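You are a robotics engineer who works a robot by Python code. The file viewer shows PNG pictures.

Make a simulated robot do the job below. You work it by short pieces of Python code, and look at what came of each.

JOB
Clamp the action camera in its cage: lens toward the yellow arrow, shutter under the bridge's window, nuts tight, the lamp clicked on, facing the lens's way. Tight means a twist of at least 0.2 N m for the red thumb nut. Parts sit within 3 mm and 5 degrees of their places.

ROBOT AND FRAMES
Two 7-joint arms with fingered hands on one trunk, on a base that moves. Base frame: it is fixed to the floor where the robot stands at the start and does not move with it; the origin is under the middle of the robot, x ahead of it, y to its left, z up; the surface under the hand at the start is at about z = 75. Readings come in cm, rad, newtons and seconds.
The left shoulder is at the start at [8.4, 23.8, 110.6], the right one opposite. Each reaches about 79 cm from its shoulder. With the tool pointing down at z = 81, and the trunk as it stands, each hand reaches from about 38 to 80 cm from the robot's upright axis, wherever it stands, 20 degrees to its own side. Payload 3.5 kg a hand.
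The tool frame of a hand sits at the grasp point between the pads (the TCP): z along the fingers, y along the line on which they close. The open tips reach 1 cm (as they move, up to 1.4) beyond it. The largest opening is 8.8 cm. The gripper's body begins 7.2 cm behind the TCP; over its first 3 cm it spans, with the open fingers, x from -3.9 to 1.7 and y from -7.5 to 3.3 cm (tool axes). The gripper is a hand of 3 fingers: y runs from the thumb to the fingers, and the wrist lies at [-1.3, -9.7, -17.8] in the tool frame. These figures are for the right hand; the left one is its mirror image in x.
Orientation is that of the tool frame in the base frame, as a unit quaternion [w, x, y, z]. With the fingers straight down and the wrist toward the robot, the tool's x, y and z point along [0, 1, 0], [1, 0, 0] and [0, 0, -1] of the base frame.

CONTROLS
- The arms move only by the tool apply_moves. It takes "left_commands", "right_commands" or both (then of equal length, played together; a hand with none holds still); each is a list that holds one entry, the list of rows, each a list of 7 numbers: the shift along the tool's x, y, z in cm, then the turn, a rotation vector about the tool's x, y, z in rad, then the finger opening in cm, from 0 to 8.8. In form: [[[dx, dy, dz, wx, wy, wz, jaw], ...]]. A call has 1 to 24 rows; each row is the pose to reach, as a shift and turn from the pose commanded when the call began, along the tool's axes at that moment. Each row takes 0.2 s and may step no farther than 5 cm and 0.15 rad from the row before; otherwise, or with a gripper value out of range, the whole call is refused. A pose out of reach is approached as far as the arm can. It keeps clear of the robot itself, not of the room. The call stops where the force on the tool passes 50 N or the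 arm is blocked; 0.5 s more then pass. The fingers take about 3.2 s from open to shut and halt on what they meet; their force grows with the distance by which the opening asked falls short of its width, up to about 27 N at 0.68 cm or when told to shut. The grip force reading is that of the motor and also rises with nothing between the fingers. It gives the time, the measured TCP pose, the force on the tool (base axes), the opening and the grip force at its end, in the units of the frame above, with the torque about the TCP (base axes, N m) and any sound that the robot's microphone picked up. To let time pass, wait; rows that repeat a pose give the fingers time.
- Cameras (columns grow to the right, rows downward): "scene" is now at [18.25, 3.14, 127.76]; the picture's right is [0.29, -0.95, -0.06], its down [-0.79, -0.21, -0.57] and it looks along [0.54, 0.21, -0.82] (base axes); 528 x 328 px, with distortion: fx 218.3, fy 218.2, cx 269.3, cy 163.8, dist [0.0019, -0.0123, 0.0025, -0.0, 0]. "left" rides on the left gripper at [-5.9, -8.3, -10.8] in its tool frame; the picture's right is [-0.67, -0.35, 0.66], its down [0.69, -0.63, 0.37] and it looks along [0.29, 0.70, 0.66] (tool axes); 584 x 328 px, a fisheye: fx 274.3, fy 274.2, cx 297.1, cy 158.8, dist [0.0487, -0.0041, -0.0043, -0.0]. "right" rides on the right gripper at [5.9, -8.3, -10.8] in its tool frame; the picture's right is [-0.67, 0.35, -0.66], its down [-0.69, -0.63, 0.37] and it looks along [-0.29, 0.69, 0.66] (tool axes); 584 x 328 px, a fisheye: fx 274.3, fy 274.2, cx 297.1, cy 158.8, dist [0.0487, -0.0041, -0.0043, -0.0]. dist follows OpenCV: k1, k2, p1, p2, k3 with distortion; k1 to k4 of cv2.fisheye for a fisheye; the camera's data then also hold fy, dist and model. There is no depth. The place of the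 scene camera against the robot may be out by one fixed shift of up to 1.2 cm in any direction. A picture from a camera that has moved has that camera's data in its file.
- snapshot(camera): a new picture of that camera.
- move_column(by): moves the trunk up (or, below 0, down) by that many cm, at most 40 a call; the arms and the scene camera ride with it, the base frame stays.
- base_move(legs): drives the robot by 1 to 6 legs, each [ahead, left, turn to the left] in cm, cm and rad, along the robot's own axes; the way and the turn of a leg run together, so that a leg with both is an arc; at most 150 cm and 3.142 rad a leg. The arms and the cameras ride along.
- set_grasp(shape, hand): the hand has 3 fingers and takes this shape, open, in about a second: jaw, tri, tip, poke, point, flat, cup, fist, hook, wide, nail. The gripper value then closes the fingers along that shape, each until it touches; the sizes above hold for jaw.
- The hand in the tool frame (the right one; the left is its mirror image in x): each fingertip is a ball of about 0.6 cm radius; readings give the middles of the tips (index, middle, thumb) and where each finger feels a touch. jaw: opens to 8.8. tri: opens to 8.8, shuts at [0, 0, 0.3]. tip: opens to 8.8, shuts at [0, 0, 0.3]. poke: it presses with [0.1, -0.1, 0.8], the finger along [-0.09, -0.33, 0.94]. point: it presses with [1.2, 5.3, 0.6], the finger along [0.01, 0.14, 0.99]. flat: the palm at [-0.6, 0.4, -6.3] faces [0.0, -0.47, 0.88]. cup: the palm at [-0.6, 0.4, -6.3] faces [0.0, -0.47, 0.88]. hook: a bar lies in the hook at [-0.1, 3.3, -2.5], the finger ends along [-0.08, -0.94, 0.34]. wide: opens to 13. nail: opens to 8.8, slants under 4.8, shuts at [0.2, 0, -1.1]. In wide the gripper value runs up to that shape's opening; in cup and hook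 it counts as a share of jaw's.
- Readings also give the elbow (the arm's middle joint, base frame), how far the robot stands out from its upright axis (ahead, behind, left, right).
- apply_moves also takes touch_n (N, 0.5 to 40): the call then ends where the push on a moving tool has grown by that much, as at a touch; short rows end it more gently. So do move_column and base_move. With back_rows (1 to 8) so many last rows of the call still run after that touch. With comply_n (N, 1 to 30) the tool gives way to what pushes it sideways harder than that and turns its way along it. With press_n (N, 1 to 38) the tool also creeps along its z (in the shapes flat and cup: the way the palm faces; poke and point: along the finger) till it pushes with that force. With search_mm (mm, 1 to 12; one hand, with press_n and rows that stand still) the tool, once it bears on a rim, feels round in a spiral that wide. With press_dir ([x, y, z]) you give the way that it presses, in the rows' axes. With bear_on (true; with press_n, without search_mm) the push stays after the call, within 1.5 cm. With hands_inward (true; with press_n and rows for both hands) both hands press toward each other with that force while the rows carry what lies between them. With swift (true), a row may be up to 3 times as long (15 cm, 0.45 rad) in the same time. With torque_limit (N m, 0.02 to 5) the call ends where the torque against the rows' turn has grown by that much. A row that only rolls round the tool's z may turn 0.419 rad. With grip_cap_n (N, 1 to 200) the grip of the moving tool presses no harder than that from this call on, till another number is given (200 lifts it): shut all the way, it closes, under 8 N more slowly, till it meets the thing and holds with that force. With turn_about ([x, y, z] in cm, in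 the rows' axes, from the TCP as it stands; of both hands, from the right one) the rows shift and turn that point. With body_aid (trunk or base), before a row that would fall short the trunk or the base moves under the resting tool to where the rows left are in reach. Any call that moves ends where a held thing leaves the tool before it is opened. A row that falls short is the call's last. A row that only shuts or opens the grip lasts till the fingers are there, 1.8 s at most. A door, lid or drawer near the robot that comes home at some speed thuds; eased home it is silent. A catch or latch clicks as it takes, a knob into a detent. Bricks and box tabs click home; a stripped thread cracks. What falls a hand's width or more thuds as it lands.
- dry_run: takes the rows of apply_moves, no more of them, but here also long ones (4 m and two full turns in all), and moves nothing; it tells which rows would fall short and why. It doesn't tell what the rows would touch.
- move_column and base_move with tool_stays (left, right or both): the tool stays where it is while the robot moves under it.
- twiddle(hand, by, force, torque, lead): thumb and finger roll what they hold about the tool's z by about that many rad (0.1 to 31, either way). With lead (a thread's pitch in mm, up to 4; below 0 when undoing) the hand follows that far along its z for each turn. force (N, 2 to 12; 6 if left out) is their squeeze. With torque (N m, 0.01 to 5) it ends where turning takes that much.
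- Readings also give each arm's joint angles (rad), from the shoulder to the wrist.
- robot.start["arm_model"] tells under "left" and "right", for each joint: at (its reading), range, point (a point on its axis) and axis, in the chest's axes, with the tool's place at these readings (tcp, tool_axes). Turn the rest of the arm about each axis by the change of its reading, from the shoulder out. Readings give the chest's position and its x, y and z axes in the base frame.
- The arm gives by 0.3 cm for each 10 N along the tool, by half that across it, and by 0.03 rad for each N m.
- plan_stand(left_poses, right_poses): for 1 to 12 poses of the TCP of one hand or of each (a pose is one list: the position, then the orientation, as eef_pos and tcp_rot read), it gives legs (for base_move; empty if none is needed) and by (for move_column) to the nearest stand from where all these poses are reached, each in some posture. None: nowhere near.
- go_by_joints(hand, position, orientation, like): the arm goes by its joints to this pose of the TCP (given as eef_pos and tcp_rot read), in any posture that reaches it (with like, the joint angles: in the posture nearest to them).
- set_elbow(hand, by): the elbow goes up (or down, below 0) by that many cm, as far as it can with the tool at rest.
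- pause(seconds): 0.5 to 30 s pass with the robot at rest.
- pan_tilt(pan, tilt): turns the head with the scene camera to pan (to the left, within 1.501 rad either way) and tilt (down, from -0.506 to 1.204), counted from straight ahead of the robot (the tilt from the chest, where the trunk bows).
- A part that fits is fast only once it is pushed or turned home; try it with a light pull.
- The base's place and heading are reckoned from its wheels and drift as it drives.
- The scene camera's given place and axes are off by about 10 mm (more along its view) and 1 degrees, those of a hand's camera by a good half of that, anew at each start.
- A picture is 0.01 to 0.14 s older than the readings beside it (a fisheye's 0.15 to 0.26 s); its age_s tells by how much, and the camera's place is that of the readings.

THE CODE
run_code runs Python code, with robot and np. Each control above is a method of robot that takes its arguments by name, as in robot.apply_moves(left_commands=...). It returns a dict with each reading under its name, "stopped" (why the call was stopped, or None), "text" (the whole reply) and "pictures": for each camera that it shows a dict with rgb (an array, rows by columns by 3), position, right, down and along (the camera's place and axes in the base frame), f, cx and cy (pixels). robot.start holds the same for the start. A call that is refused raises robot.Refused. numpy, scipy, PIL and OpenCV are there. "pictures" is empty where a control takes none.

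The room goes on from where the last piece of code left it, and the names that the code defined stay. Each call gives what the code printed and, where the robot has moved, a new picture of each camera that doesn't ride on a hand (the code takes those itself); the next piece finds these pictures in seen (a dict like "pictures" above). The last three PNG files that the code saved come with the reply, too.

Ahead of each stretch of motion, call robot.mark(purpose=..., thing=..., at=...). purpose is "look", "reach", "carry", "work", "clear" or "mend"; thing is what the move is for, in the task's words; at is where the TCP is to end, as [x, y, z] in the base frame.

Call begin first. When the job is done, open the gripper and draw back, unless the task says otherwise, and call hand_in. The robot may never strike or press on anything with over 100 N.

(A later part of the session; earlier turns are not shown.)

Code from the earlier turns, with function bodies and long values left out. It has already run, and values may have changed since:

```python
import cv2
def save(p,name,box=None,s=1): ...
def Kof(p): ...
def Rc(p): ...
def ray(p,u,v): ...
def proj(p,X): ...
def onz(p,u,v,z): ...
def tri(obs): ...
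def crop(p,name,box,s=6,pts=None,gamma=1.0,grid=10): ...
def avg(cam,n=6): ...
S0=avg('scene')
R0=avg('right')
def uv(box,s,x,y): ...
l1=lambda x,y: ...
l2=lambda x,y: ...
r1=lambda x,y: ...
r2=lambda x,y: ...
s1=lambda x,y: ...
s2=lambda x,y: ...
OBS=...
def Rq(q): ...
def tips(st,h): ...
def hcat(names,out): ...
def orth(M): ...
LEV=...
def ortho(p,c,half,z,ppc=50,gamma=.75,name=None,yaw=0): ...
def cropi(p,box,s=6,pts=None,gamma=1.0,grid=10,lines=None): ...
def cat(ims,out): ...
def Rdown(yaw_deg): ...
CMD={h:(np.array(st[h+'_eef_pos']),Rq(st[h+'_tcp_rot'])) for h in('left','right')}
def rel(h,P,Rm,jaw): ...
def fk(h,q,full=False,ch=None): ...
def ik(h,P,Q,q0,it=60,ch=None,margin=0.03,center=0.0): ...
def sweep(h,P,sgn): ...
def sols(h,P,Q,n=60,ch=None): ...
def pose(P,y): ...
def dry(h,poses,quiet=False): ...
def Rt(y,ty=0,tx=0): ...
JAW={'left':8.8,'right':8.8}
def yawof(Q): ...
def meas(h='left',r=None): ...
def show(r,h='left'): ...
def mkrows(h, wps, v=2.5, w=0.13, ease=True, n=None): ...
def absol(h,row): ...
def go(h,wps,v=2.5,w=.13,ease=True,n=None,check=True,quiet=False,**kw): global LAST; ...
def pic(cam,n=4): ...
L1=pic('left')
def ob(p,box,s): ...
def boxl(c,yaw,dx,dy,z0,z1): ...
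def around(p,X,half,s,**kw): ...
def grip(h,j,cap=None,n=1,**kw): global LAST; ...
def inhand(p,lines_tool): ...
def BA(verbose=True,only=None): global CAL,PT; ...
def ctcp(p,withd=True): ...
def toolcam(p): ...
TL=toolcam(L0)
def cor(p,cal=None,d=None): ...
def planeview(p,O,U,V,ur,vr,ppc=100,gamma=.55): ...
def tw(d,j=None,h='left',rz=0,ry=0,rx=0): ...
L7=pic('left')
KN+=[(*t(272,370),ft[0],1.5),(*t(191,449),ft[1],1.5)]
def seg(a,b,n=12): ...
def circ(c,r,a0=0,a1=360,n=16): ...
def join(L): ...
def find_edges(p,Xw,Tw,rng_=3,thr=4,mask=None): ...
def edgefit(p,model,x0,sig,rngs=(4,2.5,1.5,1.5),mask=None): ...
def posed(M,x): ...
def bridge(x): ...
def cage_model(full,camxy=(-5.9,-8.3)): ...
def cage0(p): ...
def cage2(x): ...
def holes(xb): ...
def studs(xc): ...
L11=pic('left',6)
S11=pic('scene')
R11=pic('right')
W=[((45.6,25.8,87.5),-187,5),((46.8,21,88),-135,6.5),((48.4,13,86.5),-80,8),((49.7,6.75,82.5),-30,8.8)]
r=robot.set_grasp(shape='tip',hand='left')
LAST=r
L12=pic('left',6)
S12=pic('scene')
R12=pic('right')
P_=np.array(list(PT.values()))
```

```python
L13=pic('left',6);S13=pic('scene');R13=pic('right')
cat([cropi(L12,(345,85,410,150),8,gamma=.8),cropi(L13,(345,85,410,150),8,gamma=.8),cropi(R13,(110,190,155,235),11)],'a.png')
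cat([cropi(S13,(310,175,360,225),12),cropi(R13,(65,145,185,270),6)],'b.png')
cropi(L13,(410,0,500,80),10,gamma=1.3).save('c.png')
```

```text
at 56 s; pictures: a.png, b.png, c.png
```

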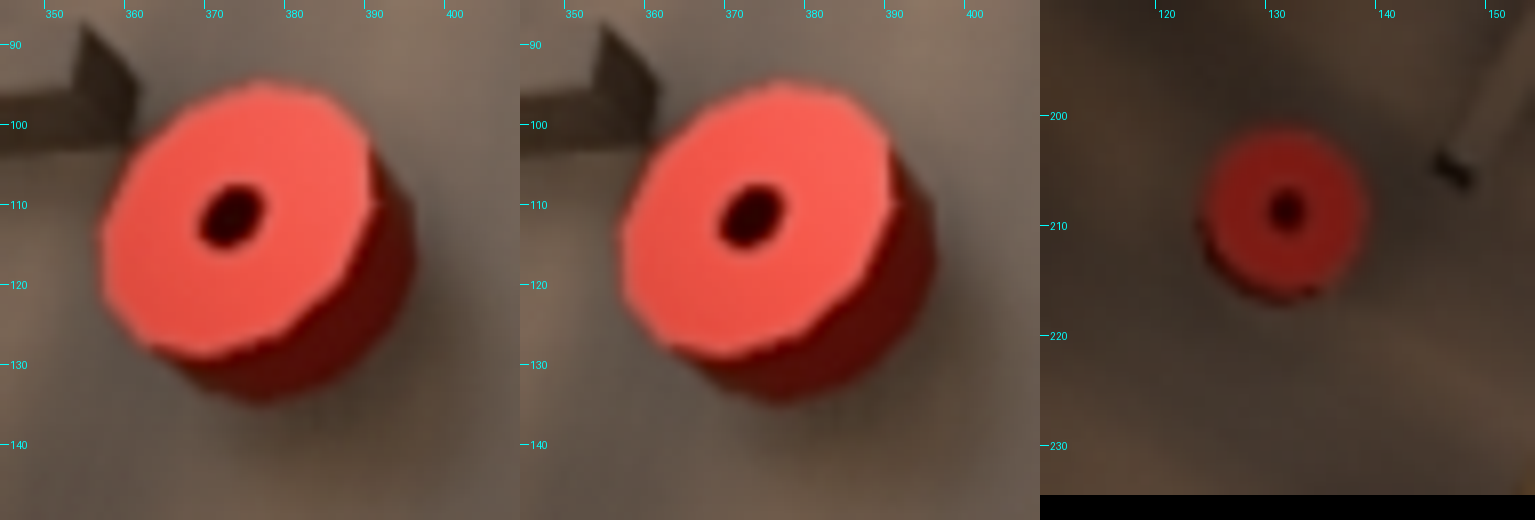

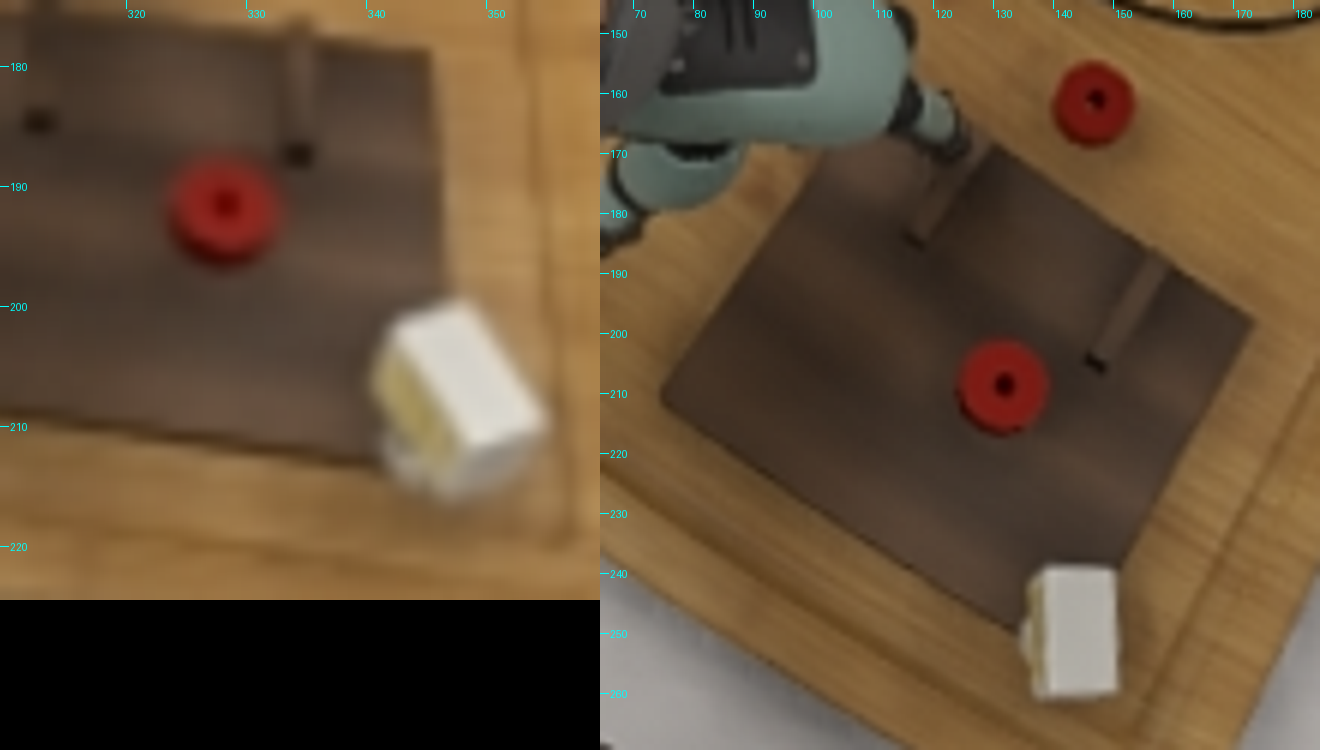

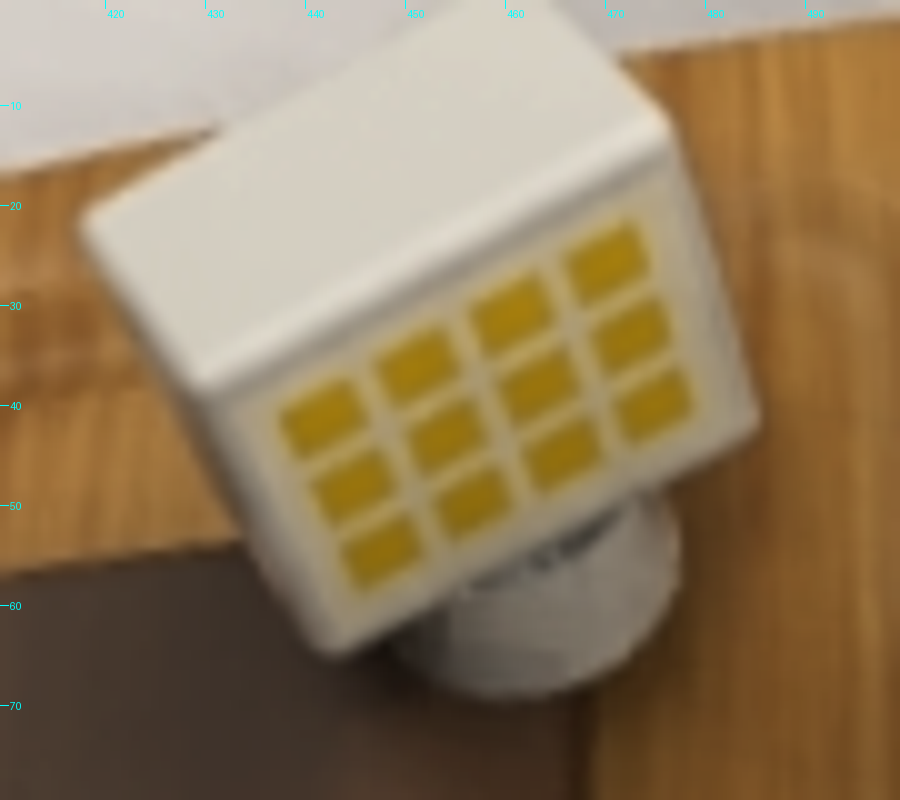

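```python
L13['sig']=.8
a=ob(L13,(345,85),8);a4=ob(L13,(260,0),4);b=ob(R13,(65,145),6);c=ob(S13,(310,175),12);d=ob(L13,(410,0),10)
OBS['nutM']=[a(232,217),b(405,385),c(226,204)]
OBS['nutF']+=[a4(78,578),b(496,99)];OBS['mat1']+=[a4(716,1040),b(58,399)];OBS['mat2']+=[a4(103,861)]
OBS['mat3']=[a4(290,283),b(656,321),c(431,48),ob(L7,(240,100),5)(886,196)]
r0=ob(R0,(130,222),12);s0=ob(S0,(340,168),14)
OBS['lampFF']=[d(203,388),b(442,565),c(388,321),r0(217,134),s0(192,162)]   # front, far
OBS['lampBF']=[d(76,218),b(517,566),c(465,297),r0(383,141),s0(283,125)]
OBS['lampFN']=[d(676,125),b(443,697),c(470,449),r0(225,436),s0(293,337)]
OBS['lampBN']=[b(519,696),c(551,416),r0(389,433),s0(401,288)]
LEV.append(['lampFF','lampBF','lampFN','lampBN'])
BA(False,['nutM','nutN','nutF','mat1','mat2','mat3','lampFF','lampBF','lampFN','lampBN','postLtop','postRtop'])
P,Q=ctcp(L13);print(P,CMD['left'][0],Q.T@(PT['nutM']-P))
cat([ortho(L13,PT['nutM'],2.5,PT['nutM'][2],80),ortho(L1,PT['nutF'],2.5,PT['nutF'][2],80),ortho(L7,PT['nutF'],2.5,PT['nutF'][2],80)],'a.png')
for p,k in((L13,'nutM'),(L1,'nutF'),(L7,'nutF')): print(cor(p)['position']-PT[k])
```

```text
cost 47.865122066287455 456
scene [ 0.114  1.291 -0.436 -0.013 -0.021 -0.009] [0.345 0.263 0.166 0.005 0.006 0.004]
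left [-0.076 -0.241  0.954  0.001 -0.004 -0.001] [0.072 0.078 0.1   0.004 0.004 0.003]
right [ 0.069 -0.2   -0.457 -0.001 -0.011  0.009] [0.125 0.117 0.214 0.005 0.005 0.003]
nutF [59.92  2.96 78.33] [0.11 0.08 0.15] [(0.2, 0.0), (0.2, -0.0), (0.0, -0.3), (0.0, 0.2), (0.1, -0.0), (-0.3, 0.2), (-0.1, 0.2)]
nutN [49.64  6.89 79.05] [0.1  0.08 0.18] [(-0.0, -0.1), (-0.0, 0.1), (-0.1, -0.0)]
mat1 [44.15  6.32 77.22] [0.09 0.07 0.18] [(0.1, 0.2), (-0.3, -0.3), (-0.1, 0.3), (-0.2, -0.5), (0.0, 0.1)]
postRtop [44.58 21.46 85.26] [0.06 0.06 0.1 ] [(0.3, 0.2), (-0.2, 0.0), (0.3, -0.9)]
postLtop [46.4  31.27 85.26] [0.08 0.06 0.09] [(-0.2, 0.1), (0.1, -0.0), (0.2, -0.2), (0.3, 0.1), (-0.5, -0.3), (0.1, 0.1)]
mat2 [56.14  8.19 77.59] [0.11 0.07 0.17] [(0.3, 0.1), (-0.2, -0.2), (-0.1, -0.2), (0.3, 0.1)]
nutM [51.07 -0.9  78.9 ] [0.15 0.09 0.22] [(0.2, -0.0), (0.0, -0.1), (-0.1, -0.2)]
mat3 [58.43 -5.4  77.51] [0.17 0.09 0.22] [(0.2, -0.1), (-0.1, -0.1), (-0.1, -0.2), (0.1, -0.1)]
lampFF [47.24 -4.86 81.38] [0.11 0.08 0.15] [(-0.5, 0.3), (0.2, 0.3), (0.2, 0.2), (0.1, 0.3), (-0.7, 0.1)]
lampBF [48.49 -6.42 81.37] [0.12 0.09 0.15] [(-0.5, 0.0), (-0.4, 0.4), (0.0, -0.1), (0.0, 0.1), (0.1, -0.0)]
lampFN [44.58 -6.93 81.36] [0.12 0.09 0.15] [(1.4, -0.3), (0.3, -0.5), (0.1, 0.0), (-0.1, -0.3), (0.1, -0.5)]
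lampBN [45.8  -8.5  81.38] [0.12 0.09 0.16] [(-0.1, -0.2), (-0.2, 0.3), (0.3, 0.0), (0.0, 0.1)]
[49.62   7.117 82.571] [49.7   6.75 82.5 ] [-6.259  5.214  3.678]
[-10.778   6.697  13.981]
[-6.72   7.259 16.907]
[-11.681  -8.576  15.354]
at 56 s; pictures: a.png
```

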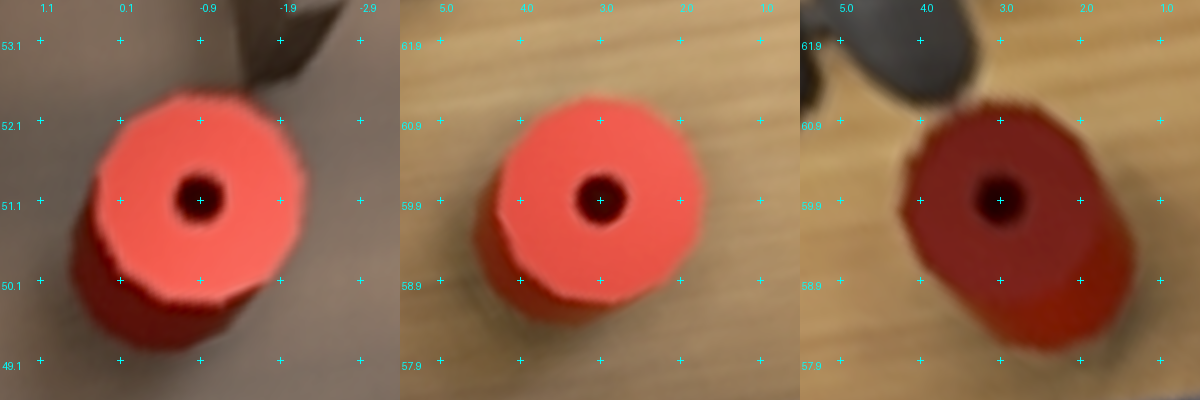

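```python
OFF=np.array([-.08,.33,.07])
tgt=PT['nutM']+[0,0,1.8]-OFF
robot.mark(purpose='reach',thing='thumb nut',at=tgt.round(2).tolist())
r=go('left',[(tgt,-66.5,4.0)],v=1.2,w=.1)
L14=pic('left',6)
P_=np.array(list(PT.values()))
cropi(L14,(240,40,500,300),4,P_,gamma=.7).save('a.png')
```

```text
8 rows; stopped: None
time: 58.4
left_eef_pos: [51.23, -0.97, 80.55]
left_tcp_rot: [0.0, 0.978, 0.206, 0.0]
left_ft_force: [0.2, 0.6, 0.1]
left_ft_torque: [0.0, 0.02, 0.0]
left_opening: 3.98
left_finger_force: 0.0
left_shape: tip
left_fingertips: [[0.03, 2.62, 0.27], [0.77, -0.18, -3.98], [0.05, -2.77, 0.18]]
left_joint angles: [1.356, 0.565, -1.606, 1.377, 1.581, -0.555, 0.103]
left_elbow: [34.73, 30.3, 111.56]
left joints allow a turn about the tool's z of: [0.0, 0.0]
robot x, y, heading: [-0.57, -0.08, 0.005]
chest position: [0.56, 0.0, 118.04]
yaw -66.21 z axis [ 0.  0. -1.] cmd [51.153 -1.229 80.625] -66.50
at 58 s; pictures: scene, a.png
```

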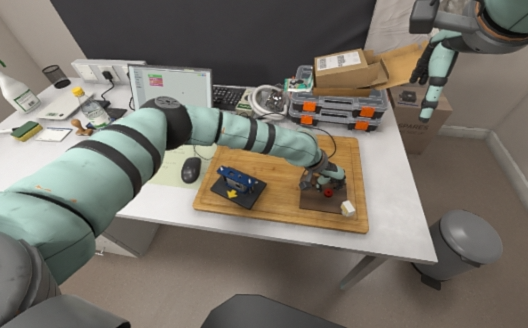

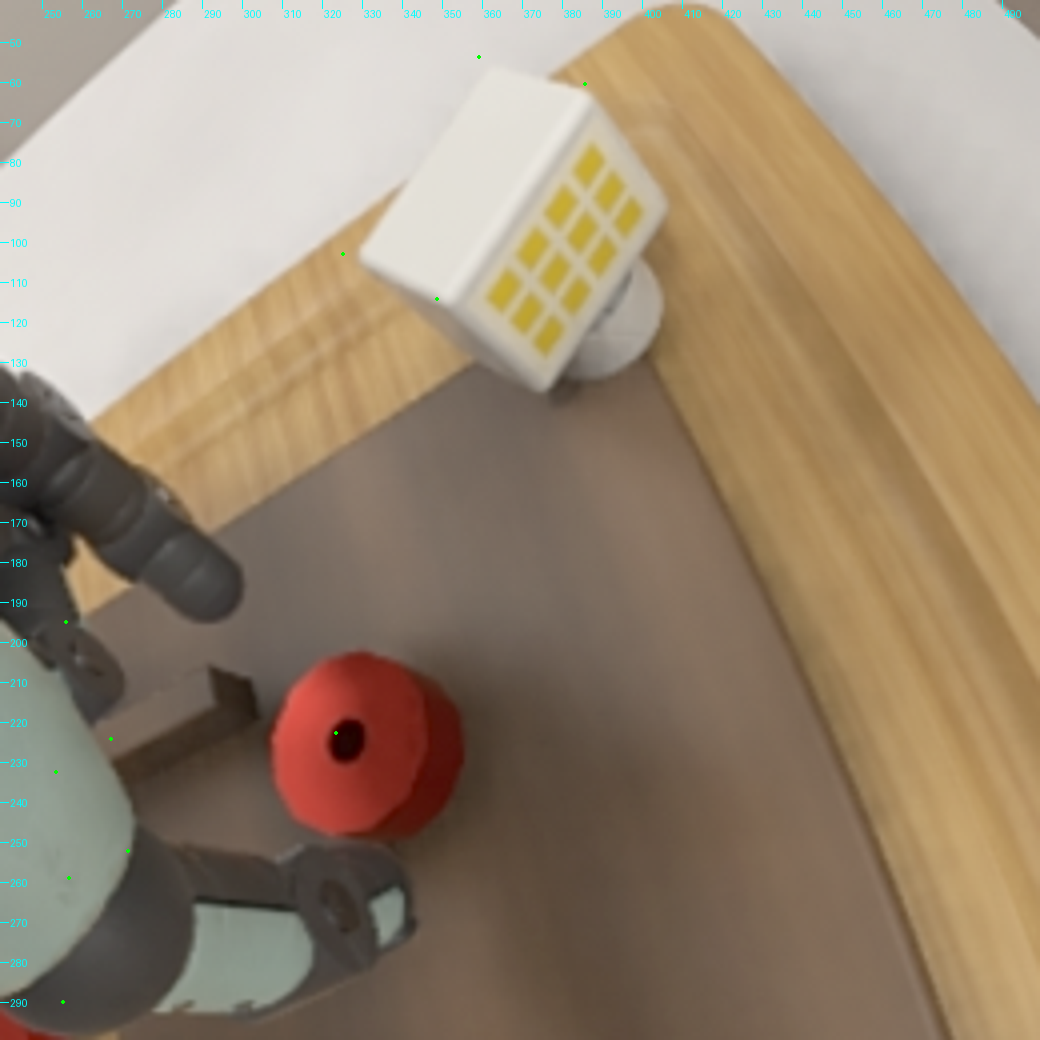

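```python
L14['sig']=.8;a=ob(L14,(240,40),4)
for k,xy in dict(nutM=(346,740),lampFF=(451,307),lampBF=(356,260),lampFN=(596,94),lampBN=(490,64)).items(): OBS[k].append(a(*xy))
t=ob(TL,(240,40),4);KN.append((*t(205,583),np.array(LAST['left_fingertips'][0]),1.5))
BA(False,['nutM','lampFF','lampBF','lampFN','lampBN','postLtop','postRtop'])
P,Q=ctcp(L14);nt=Q.T@(PT['nutM']-P);print(P,CMD['left'][0],nt)
def nutm(a0=0,a1=360,b0=190,b1=290):
    def m(x):
        R_,hr,H=x[6:9]; L_=[circ((0,0,0),hr,n=12)]
        for k in range(12):
            an=np.radians([30*k-15,30*k+15]);A,B_=R_*np.stack([np.cos(an),np.sin(an),0*an],1)
            if (30*k-a0)%360<=(a1-a0): L_.append(seg(A*.8+B_*.2,A*.2+B_*.8,3))
            if (30*k-b0)%360<=(b1-b0): L_.append(seg(A*.8+B_*.2+[0,0,H],A*.2+B_*.8+[0,0,H],3))
        return posed(join(L_),x)
    return m
T14=toolcam(L14)
xn=edgefit(T14,nutm(0,360,175,275),[*nt,0,0,0,1.33,.31,1.1],np.array([.2,.2,.1,.1,.1,.2,.1,.05,.3]),rngs=(3,2,1.5,1.5))
around(T14,nt,36,12,pts=nutm(0,360,175,275)(xn)[0],gamma=.6).save('a.png')
dry('left',[(tw((0,0,1.8))[:2]),((50.5,2,83),-60),((48,15,87),-40),((46.4,31,87),-20),((46.4,31,84.5),-20)])
```

```text
cost 48.950263902397886 474
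scene [ 0.08   1.287 -0.437 -0.013 -0.02  -0.008] [0.34  0.263 0.164 0.005 0.006 0.004]
left [-0.081 -0.24   0.964  0.001 -0.004 -0.   ] [0.069 0.074 0.095 0.004 0.004 0.003]
right [ 0.075 -0.206 -0.454 -0.002 -0.011  0.009] [0.124 0.116 0.209 0.004 0.005 0.003]
postRtop [44.57 21.47 85.26] [0.06 0.06 0.1 ] [(0.3, 0.2), (-0.3, 0.0), (0.4, -0.9)]
postLtop [46.39 31.27 85.27] [0.08 0.06 0.09] [(-0.2, 0.1), (0.1, -0.0), (0.2, -0.2), (0.3, 0.1), (-0.5, -0.3), (0.1, 0.1)]
nutM [51.08 -0.88 78.85] [0.14 0.09 0.21] [(0.1, -0.0), (0.0, -0.1), (-0.1, -0.2), (0.2, -0.1)]
lampFF [47.23 -4.85 81.31] [0.1  0.08 0.13] [(-0.4, 0.4), (0.1, 0.3), (0.2, 0.2), (0.1, 0.3), (-0.8, 0.2), (-0.2, -0.0)]
lampBF [48.48 -6.41 81.31] [0.1  0.08 0.14] [(-0.3, 0.0), (-0.4, 0.5), (0.0, -0.1), (0.0, 0.1), (0.1, 0.1), (-0.3, 0.1)]
lampFN [44.59 -6.92 81.29] [0.1  0.09 0.14] [(1.3, -0.2), (0.4, -0.6), (0.1, -0.0), (-0.1, -0.4), (0.1, -0.5), (0.1, -0.2)]
lampBN [45.8  -8.5  81.32] [0.11 0.09 0.14] [(-0.1, -0.2), (-0.1, 0.3), (0.3, -0.0), (0.0, 0.1), (0.1, 0.0)]
[51.115 -0.782 80.716] [51.153 -1.229 80.625] [-0.07   0.077  1.866]
fit [-0.053  0.066  1.867 -0.006  0.017 -0.057  1.324  0.313  1.026] 
 sd [0.044 0.057 0.093 0.013 0.011 0.024 0.012 0.008 0.028] n 60 rms px 0.17
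box (290, 188, 362, 260) 12
every row is in reach
at 58 s; pictures: scene, a.png
```

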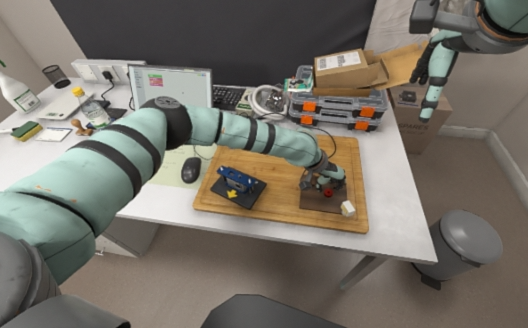

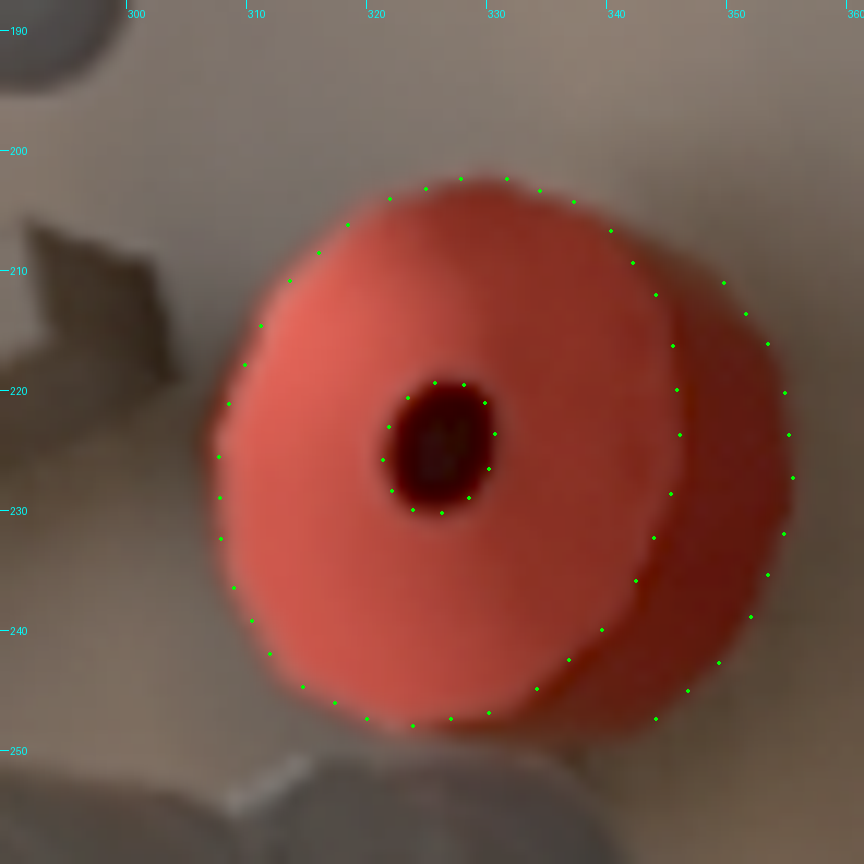

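```python
W=[tw((-.09,.12,2.08),3.5,rz=-3)]
robot.mark(purpose='reach',thing='thumb nut',at=W[-1][0].round(2).tolist())
r=go('left',W,v=.7,quiet=True);print(r['stopped'],r['left_ft_force'],r['left_eef_pos'])
L15a=pic('left')
r=grip('left',0,7)
L15=pic('left',6)
nsg=np.array([.2,.2,.1,.1,.1,.2,.005,.005,.01])
for p in(L15a,L15): xn=edgefit(toolcam(p),nutm(30,240,175,240),[0.04,-.07,-.2,0,0,0,1.324,.313,1.03],nsg,rngs=(4,2,1.5,1.5))
cat([around(toolcam(p),[0,0,0],50,7,pts=nutm(30,240,175,240)(xn)[0],gamma=.6) for p in(L15a,L15)],'a.png')
```

```text
None [-0.4, -0.3, 1.5] [51.27, -1.22, 78.43]
stopped None
time: 61.3
left_eef_pos: [51.28, -1.22, 78.47]
left_tcp_rot: [0.0, 0.973, 0.229, 0.001]
left_ft_force: [-0.7, -0.6, 3.4]
left_mean force: [0.4, -0.99, 2.16]
left_ft_torque: [-0.05, 0.0, -0.01]
left_opening: 2.01
left_finger_force: 6.8
left_shape: tip
left_fingertips: [[0.07, 1.61, 0.32], [0.72, -0.31, -4.47], [0.07, -1.6, 0.2]]
left_touch: [[-0.23, 1.52, 0.67], -, [-0.15, -1.16, 0.13]]
left_joint angles: [1.326, 0.532, -1.621, 1.34, 1.478, -0.522, 0.197]
left_elbow: [34.53, 29.74, 109.97]
left joints allow a turn about the tool's z of: [0.0, 0.0]
robot x, y, heading: [-0.57, -0.08, 0.005]
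chest position: [0.52, -0.02, 118.04]
yaw -63.51 z axis [ 0.002  0.    -1.   ] cmd [51.119 -1.375 78.545] -63.50
fit [-0.054  0.008 -0.171 -0.005  0.003  0.022  1.323  0.316  1.028] 
 sd [0.027 0.039 0.054 0.013 0.012 0.027 0.005 0.005 0.01 ] n 44 rms px 0.20
fit [-0.142  0.196 -0.296 -0.011 -0.078 -0.152  1.325  0.309  1.033] 
 sd [0.038 0.065 0.08  0.021 0.025 0.046 0.005 0.006 0.01 ] n 32 rms px 0.46
box (254, 169, 354, 269) 7
box (254, 169, 354, 269) 7
at 61 s; pictures: scene, a.png
```

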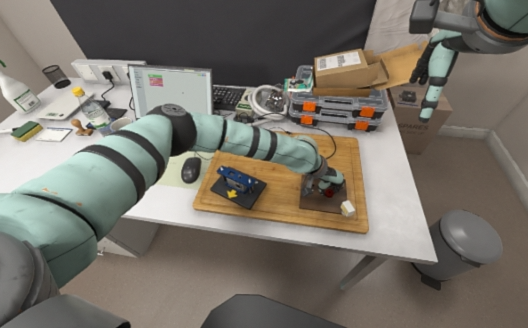

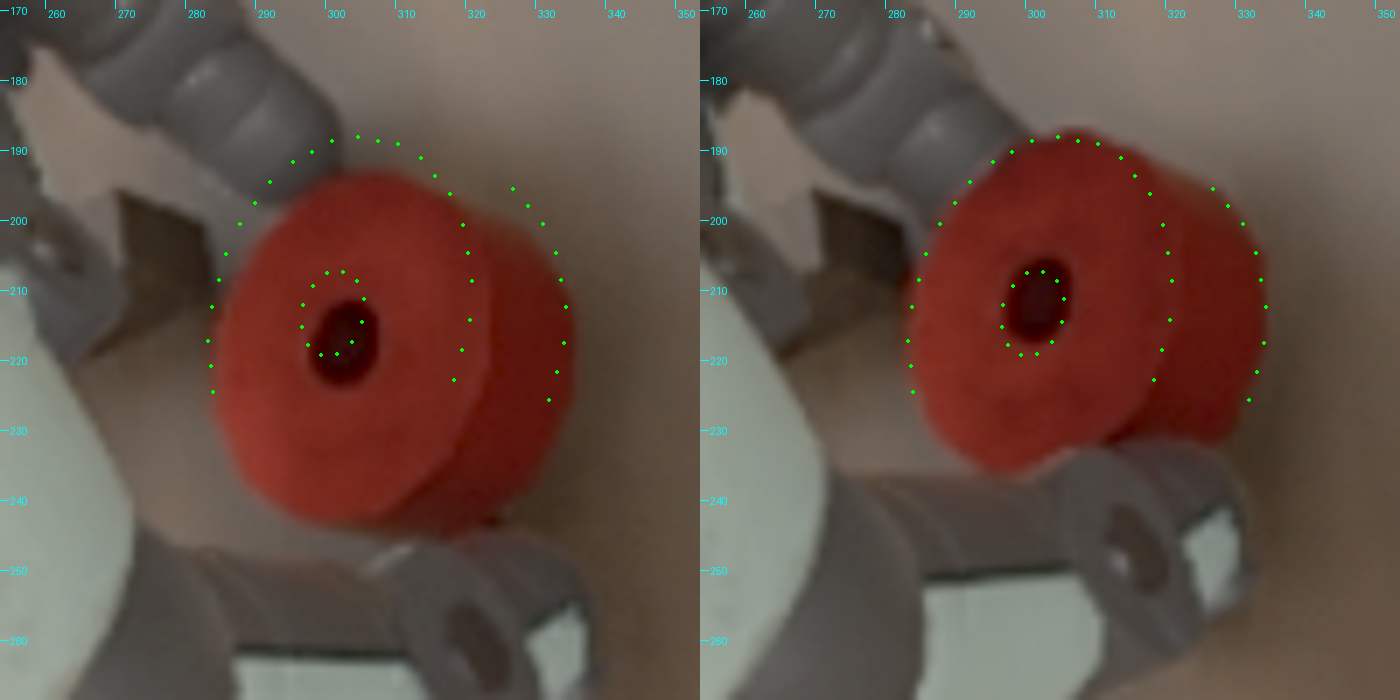

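```python
OFF=np.array([-.08,.38,.07])
tgt=PT['postLtop']+[0,0,1.6]-OFF-Rdown(-20)@np.array([-.2,.1,0])
P0=CMD['left'][0]
W=[(P0+[0,.3,2.5],-63,0),((50,6,85),-52,0),((47.3,22,88.3),-30,0),(tgt,-20,0)]
robot.mark(purpose='carry',thing='thumb nut',at=tgt.round(2).tolist())
r=go('left',W,v=2.2,w=.1)
L16=pic('left',6);S16=pic('scene')
P_=np.array(list(PT.values()))
save(L16,'l.png',None,2)
cropi(L16,(250,40,510,300),5,P_,gamma=.7).save('a.png')
```

```text
18 rows; stopped: None
time: 66.2
left_eef_pos: [46.39, 31.26, 86.78]
left_tcp_rot: [0.001, 0.819, 0.574, 0.0]
left_ft_force: [-0.2, -0.3, 0.3]
left_ft_torque: [0.02, 0.0, 0.01]
left_opening: 2.09
left_finger_force: 3.2
left_shape: tip
left_fingertips: [[0.01, 1.69, 0.32], [0.72, -0.31, -4.47], [0.11, -1.64, 0.17]]
left_touch: [[-0.13, 1.35, 0.37], -, [-0.1, -1.24, 0.18]]
left_joint angles: [1.127, 1.501, -1.511, 2.012, 0.97, -0.588, 1.052]
left_elbow: [18.92, 50.99, 119.86]
left joints allow a turn about the tool's z of: [0.0, -1.396]
robot x, y, heading: [-0.57, -0.08, 0.005]
chest position: [0.52, 0.01, 118.13]
yaw -19.95 z axis [ 0.001 -0.002 -1.   ] cmd [46.448 31.114 86.797] -20.00
at 66 s; pictures: scene, l.png, a.png
```

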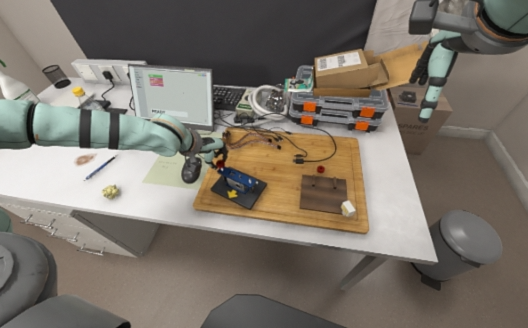

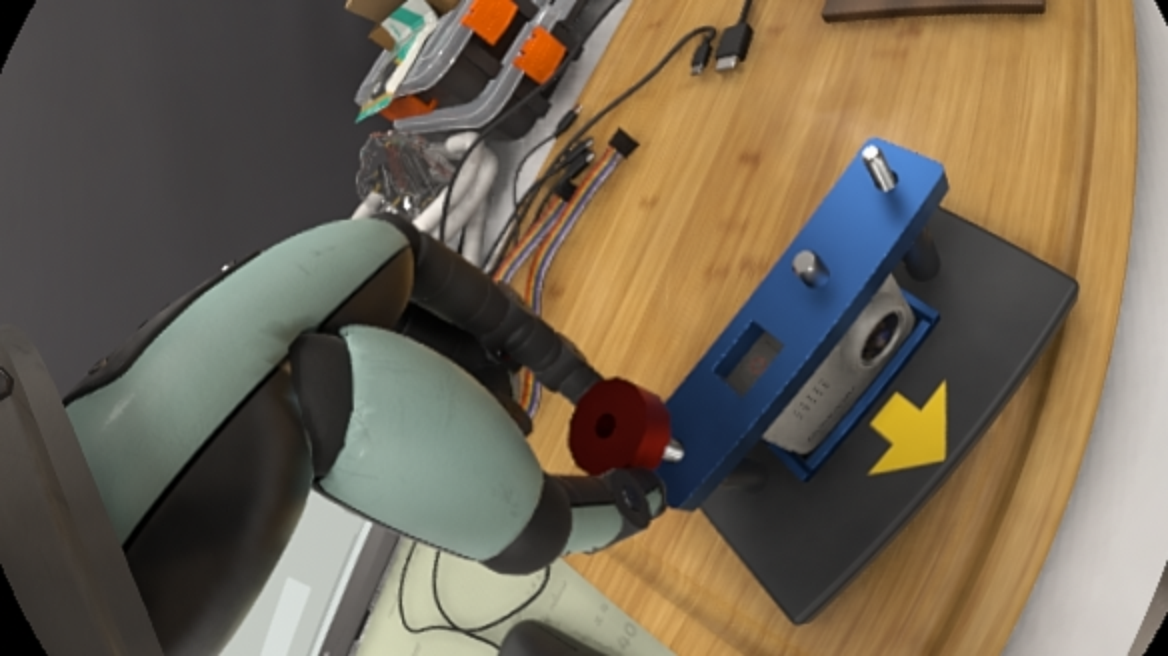

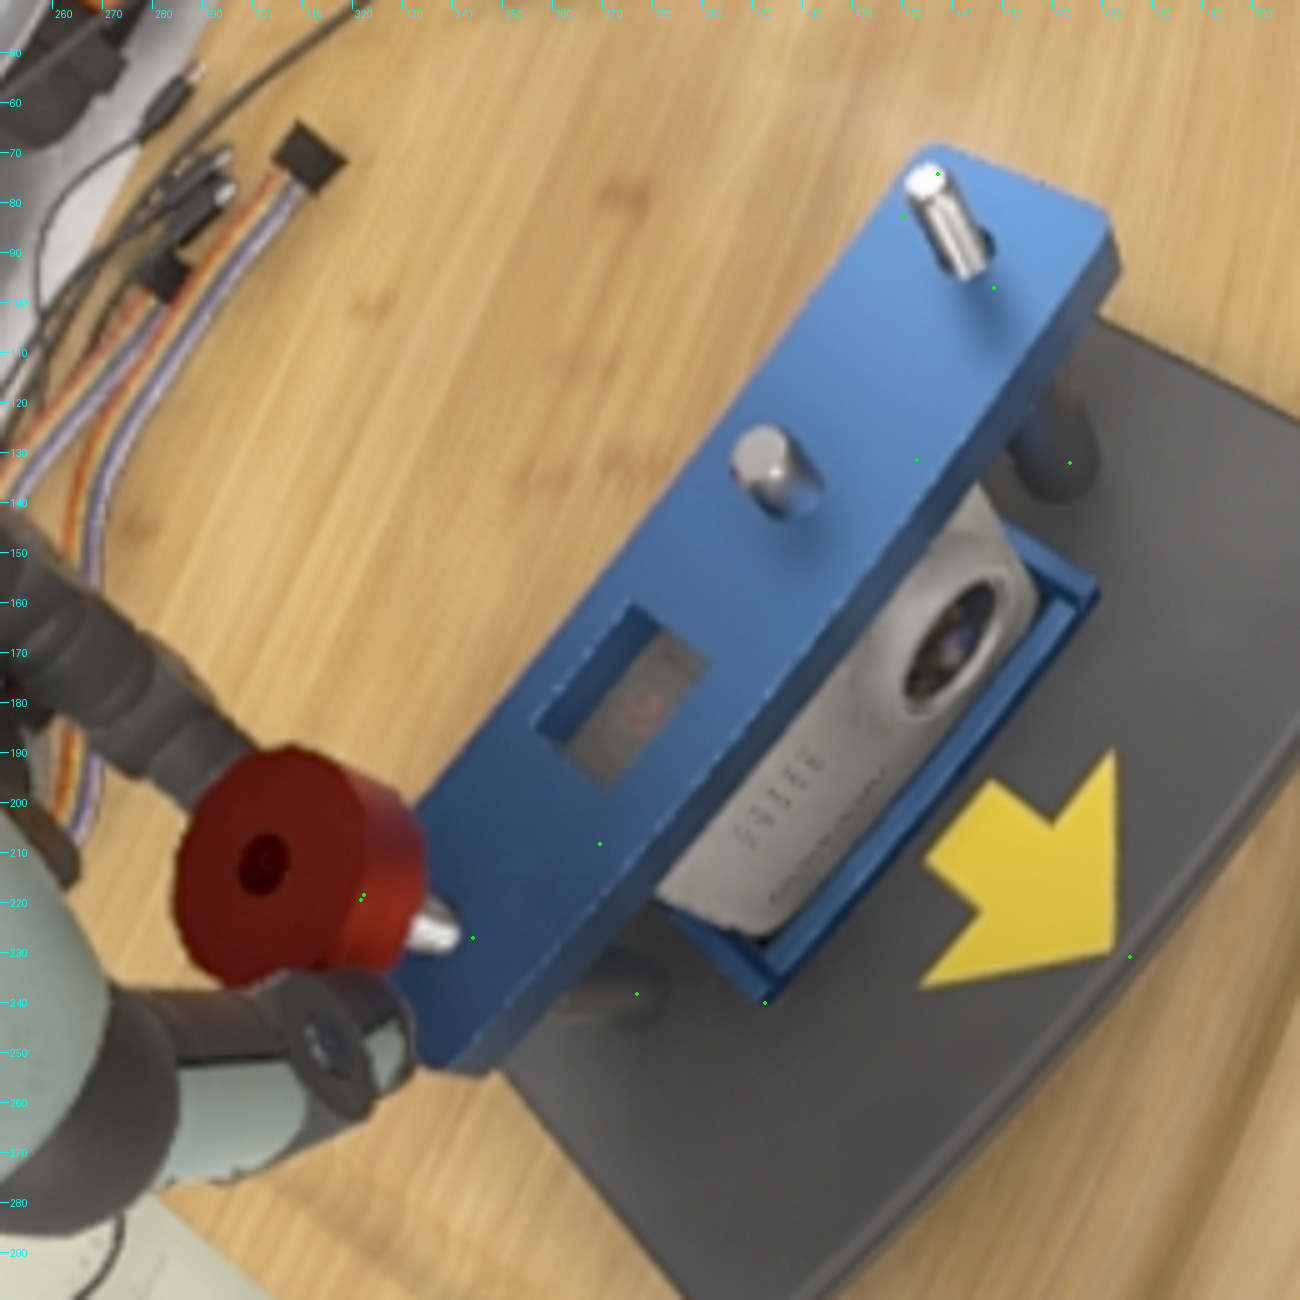

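```python
L16['sig']=.8;a=ob(L16,(250,40),5);a2=ob(L16,(0,0),2)
for k,xy in dict(postRtop=(925,180),arrow=(1116,952),pkNL=(757,1000),postRbot=(1057,460)).items(): OBS[k].append(a(*xy))
OBS['baseNL'].append(a2(797,621));OBS['baseNR'].append(a2(1078,282))
a11=ob(L11,(230,100),5);L11['sig']=.8
for k,xy in dict(postLtop=(680,187),baseNL=(856,70),baseFL=(1387,611),pkFL=(943,606),pkFR=(473,949)).items(): OBS[k].append(a11(*xy))
OBS['pinC']=[a(760,456),a11(214,665)]
OBS['W1']=[a11(525,394),a(605,794)];OBS['W2']=[a11(590,494),a(529,728)];OBS['W3']=[a11(449,619),a(633,599)];OBS['W4']=[a11(390,518),a(711,663)]
LEV.append(['W1','W2','W3','W4'])
BA(False,['postLtop','postRtop','pinC','W1','W2','W3','W4','baseNL','baseNR','arrow','pkNL'])
P,Q=ctcp(L16);print(P,CMD['left'][0],'stud',Q.T@(PT['postLtop']-P))
# bridge edges seen from the front
def bridgeF(x):
    hw,hl,th=x[6:9]
    return posed(join([seg((-4.2,-hw,0),(5.8,-hw,0),24),seg((-5.6,hw,0),(5.8,hw,0),24),seg((-2.5,hw,th),(2.5,hw,th),10),
      seg((hl,-1,0),(hl,1,0),8),circ((1.45,0,-.87),.35,-60,120,6),circ((5,0,-x[9]),.25,-120,60,6)]),x)
def bridge0(p):
    x=cage0(p); x[:3]+=cv2.Rodrigues(x[3:6])[0]@np.array([0,0,-5.5]); return x
T16=toolcam(L16);x0=bridge0(L16);print(x0)
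xb=edgefit(T16,bridgeF,np.r_[x0,1.41,6.2,.85,1.45],np.array([.2,.2,.1,.01,.01,.03,.005,.005,.03,.1]),rngs=(3,2,1.5))
print('holes',posed((np.array([[-5,0,0],[5,0,0.]]),np.zeros((2,3))),xb)[0])
NM=nutm(30,240,175,240)
xn=edgefit(T16,NM,[-.22,.15,-.25,0,0,-.1,1.324,.313,1.03],nsg,rngs=(3,2,1.5,1.5))
print('nut bottom',posed((np.array([[0,0,1.03]]),np.zeros((1,3))),xn)[0])
cropi(T16,(270,55,490,270),5,np.vstack([NM(xn)[0],bridgeF(xb)[0],[Q.T@(PT['postLtop']-[0,0,z]-P) for z in (0,.5,1,1.45)]]),gamma=.6).save('a.png')
```

```text
cost 53.72046202740861 531
scene [ 0.018  1.291 -0.426 -0.013 -0.019 -0.007] [0.335 0.263 0.163 0.005 0.006 0.004]
left [-0.084 -0.252  0.934  0.    -0.003  0.002] [0.065 0.068 0.086 0.004 0.004 0.003]
right [ 0.068 -0.224 -0.459 -0.002 -0.011  0.01 ] [0.123 0.114 0.206 0.004 0.005 0.003]
baseNL [41.88 34.53 78.31] [0.08 0.07 0.11] [(-0.3, -0.2), (-0.2, 0.2), (0.0, -0.0), (-0.4, 0.0), (-0.6, 0.5), (-0.8, 0.8), (-0.3, 0.3)]
baseNR [39.18 20.08 78.31] [0.07 0.08 0.11] [(0.1, 0.1), (-0.4, -0.5), (-0.5, 0.1), (-0.0, -0.2)]
arrow [40.61 27.31 78.34] [0.07 0.06 0.11] [(-0.1, -0.4), (-0.2, 0.3), (0.3, -0.4), (0.3, 0.0)]
postRtop [44.61 21.49 85.25] [0.06 0.05 0.09] [(0.2, 0.2), (-0.2, 0.1), (0.4, -1.0), (0.0, -0.2)]
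postLtop [46.43 31.29 85.27] [0.07 0.05 0.08] [(-0.3, 0.1), (0.1, -0.0), (0.2, -0.2), (0.3, 0.1), (-0.5, -0.3), (0.0, 0.1), (0.0, 0.1)]
pkNL [44.39 30.3  79.02] [0.07 0.06 0.11] [(-0.5, 0.2), (0.7, 0.2), (0.1, -0.0), (1.3, -1.6), (0.4, 0.7), (0.0, -0.3)]
pinC [45.17 24.94 84.74] [0.07 0.06 0.1 ] [(-0.0, 0.0), (-0.0, 0.0)]
W1 [45.3  28.91 83.84] [0.07 0.06 0.09] [(-0.0, -0.1), (-0.1, -0.2)]
W2 [46.65 28.7  83.85] [0.07 0.05 0.09] [(0.3, -0.2), (0.3, -0.4)]
W3 [46.31 26.85 83.84] [0.07 0.06 0.09] [(-0.4, 0.3), (-0.2, 0.5)]
W4 [44.97 27.06 83.85] [0.07 0.06 0.09] [(0.3, -0.2), (0.2, -0.3)]
[46.136 31.505 86.783] [46.448 31.114 86.797] stud [-0.103  0.354  1.516]
[-5.021  1.158  2.922 -0.     0.001  2.981]
fit [-5.039  1.076  2.965 -0.002 -0.006  2.969  1.411  6.201  0.826  1.351] 
 sd [0.018 0.037 0.054 0.007 0.009 0.003 0.005 0.005 0.021 0.025] n 78 rms px 0.26
holes [[-0.113  0.219  2.969]
 [-9.965  1.933  2.96 ]]
fit [-0.14   0.294 -0.148  0.01   0.018 -0.004  1.321  0.319  1.028] 
 sd [0.031 0.048 0.063 0.012 0.011 0.029 0.006 0.006 0.01 ] n 44 rms px 0.17
nut bottom [[-0.122  0.283  0.881]]
at 66 s; pictures: a.png
```

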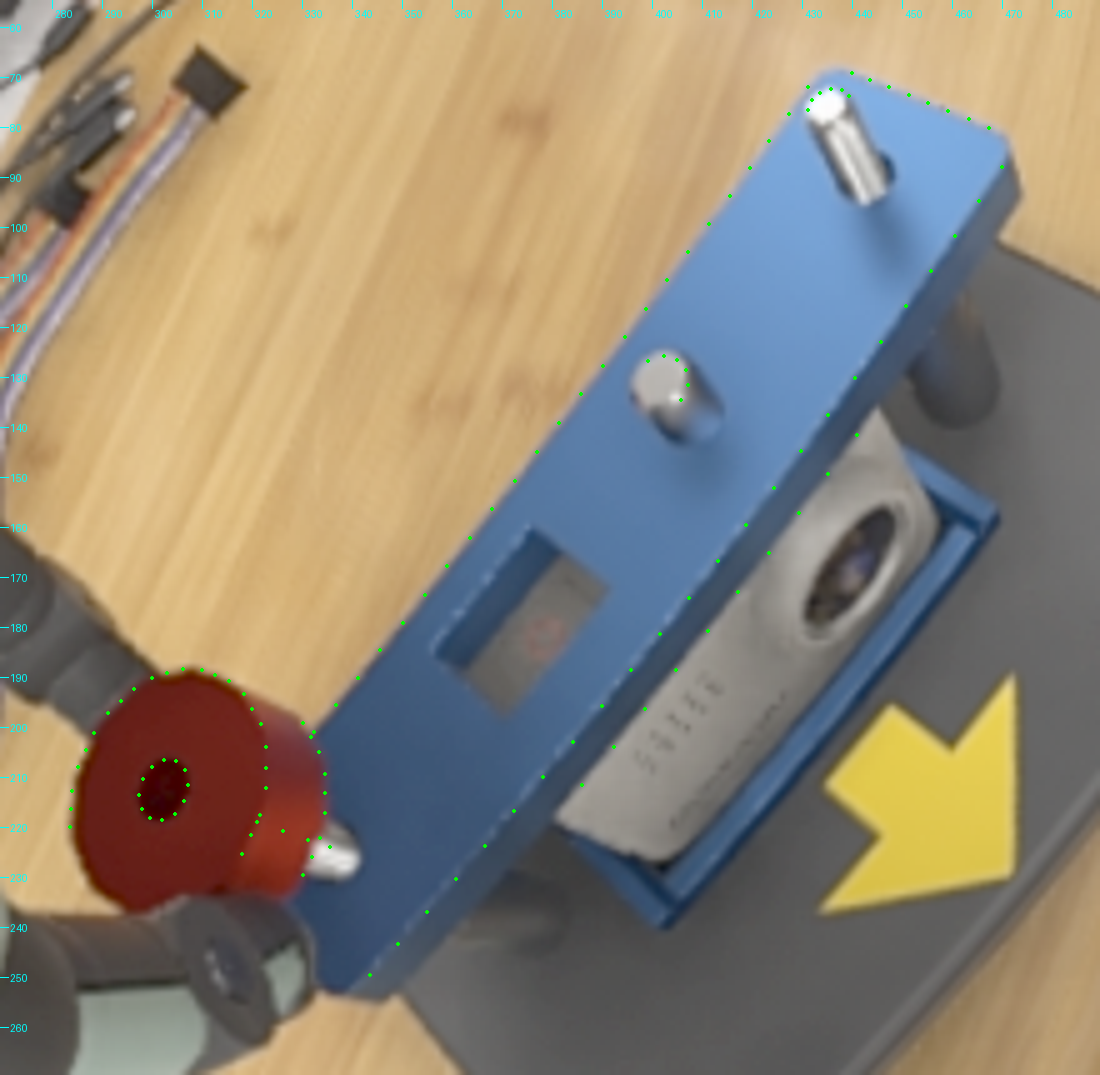

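```python
x15=edgefit(toolcam(L15),NM,[-.22,.27,-.2,0,0,0,1.324,.313,1.03],nsg*np.r_[2,2,4,np.ones(6)],rngs=(2.5,2,1.5,1.5))
def lin(p):
    q=toolcam(p);q['rgb']=255*(p['rgb']/255.)**2.2*3;return q
for p,x0 in((L14,[-.05,.07,1.87]),(L15a,[-.05,0,-.17]),(L15,[-.22,.27,-.2]),(L16,[-.14,.29,-.15])):
    edgefit(lin(p),NM,[*x0,0,0,0,1.324,.313,1.03],nsg*np.r_[2,2,4,np.ones(6)],rngs=(2.5,2,1.5,1.5))
for p,k in((L1,'nutF'),(L7,'nutF'),(L13,'nutM')):
    P,Q=ctcp(p)
    for rz in (0,.26): edgefit(toolcam(p),nutm(0,360,1,2),[*(Q.T@(PT[k]-P)),0,0,rz,1.32,.313,1.03],np.array([.1,.1,.002,.01,.01,.2,.1,.05,.1]),rngs=(2.5,2,1.5))
around(T16,[0,0,1],40,12,gamma=.5).save('a.png')
```

```text
fit [-0.201  0.288 -0.244  0.026  0.027 -0.019  1.324  0.317  1.029] 
 sd [0.032 0.049 0.064 0.014 0.013 0.033 0.005 0.005 0.01 ] n 43 rms px 0.22
fit [-0.038  0.079  1.9   -0.009 -0.01  -0.078  1.323  0.33   1.03 ] 
 sd [0.043 0.065 0.102 0.017 0.013 0.032 0.005 0.008 0.01 ] n 39 rms px 0.20
fit [-0.094 -0.04  -0.241 -0.002 -0.012  0.022  1.323  0.33   1.03 ] 
 sd [0.057 0.084 0.11  0.016 0.016 0.035 0.005 0.008 0.01 ] n 34 rms px 0.27
fit [-0.222  0.268 -0.279  0.014 -0.005  0.049  1.323  0.331  1.028] 
 sd [0.044 0.07  0.088 0.016 0.017 0.043 0.005 0.008 0.01 ] n 34 rms px 0.31
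fit [-0.176  0.248 -0.217  0.002  0.021  0.026  1.323  0.325  1.028] 
 sd [0.032 0.049 0.064 0.013 0.012 0.03  0.005 0.007 0.01 ] n 43 rms px 0.26
fit [-12.005   0.224   6.581  -0.     -0.003  -0.013   1.304   0.31    1.03 ] 
 sd [0.006 0.006 0.002 0.009 0.009 0.029 0.006 0.008 0.1  ] n 48 rms px 0.09
fit [-12.005   0.224   6.581  -0.002  -0.003   0.323   1.306   0.31    1.03 ] 
 sd [0.007 0.007 0.002 0.009 0.01  0.031 0.007 0.008 0.1  ] n 48 rms px 0.21
fit [ 0.969  5.395  5.02   0.002 -0.002 -0.071  1.297  0.305  1.03 ] 
 sd [0.009 0.01  0.002 0.009 0.009 0.045 0.009 0.011 0.1  ] n 46 rms px 0.30
fit [ 0.971  5.399  5.02   0.001 -0.002  0.31   1.291  0.306  1.03 ] 
 sd [0.008 0.009 0.002 0.009 0.009 0.044 0.009 0.011 0.1  ] n 45 rms px 0.29
fit [-6.258  5.202  3.67  -0.004 -0.001  0.073  1.319  0.303  1.03 ] 
 sd [0.006 0.007 0.002 0.009 0.008 0.033 0.007 0.009 0.1  ] n 48 rms px 0.11
fit [-6.258  5.202  3.67  -0.004 -0.001  0.096  1.322  0.303  1.03 ] 
 sd [0.006 0.007 0.002 0.009 0.008 0.032 0.008 0.009 0.1  ] n 48 rms px 0.11
box (276, 183, 356, 263) 12
at 66 s; pictures: a.png
```

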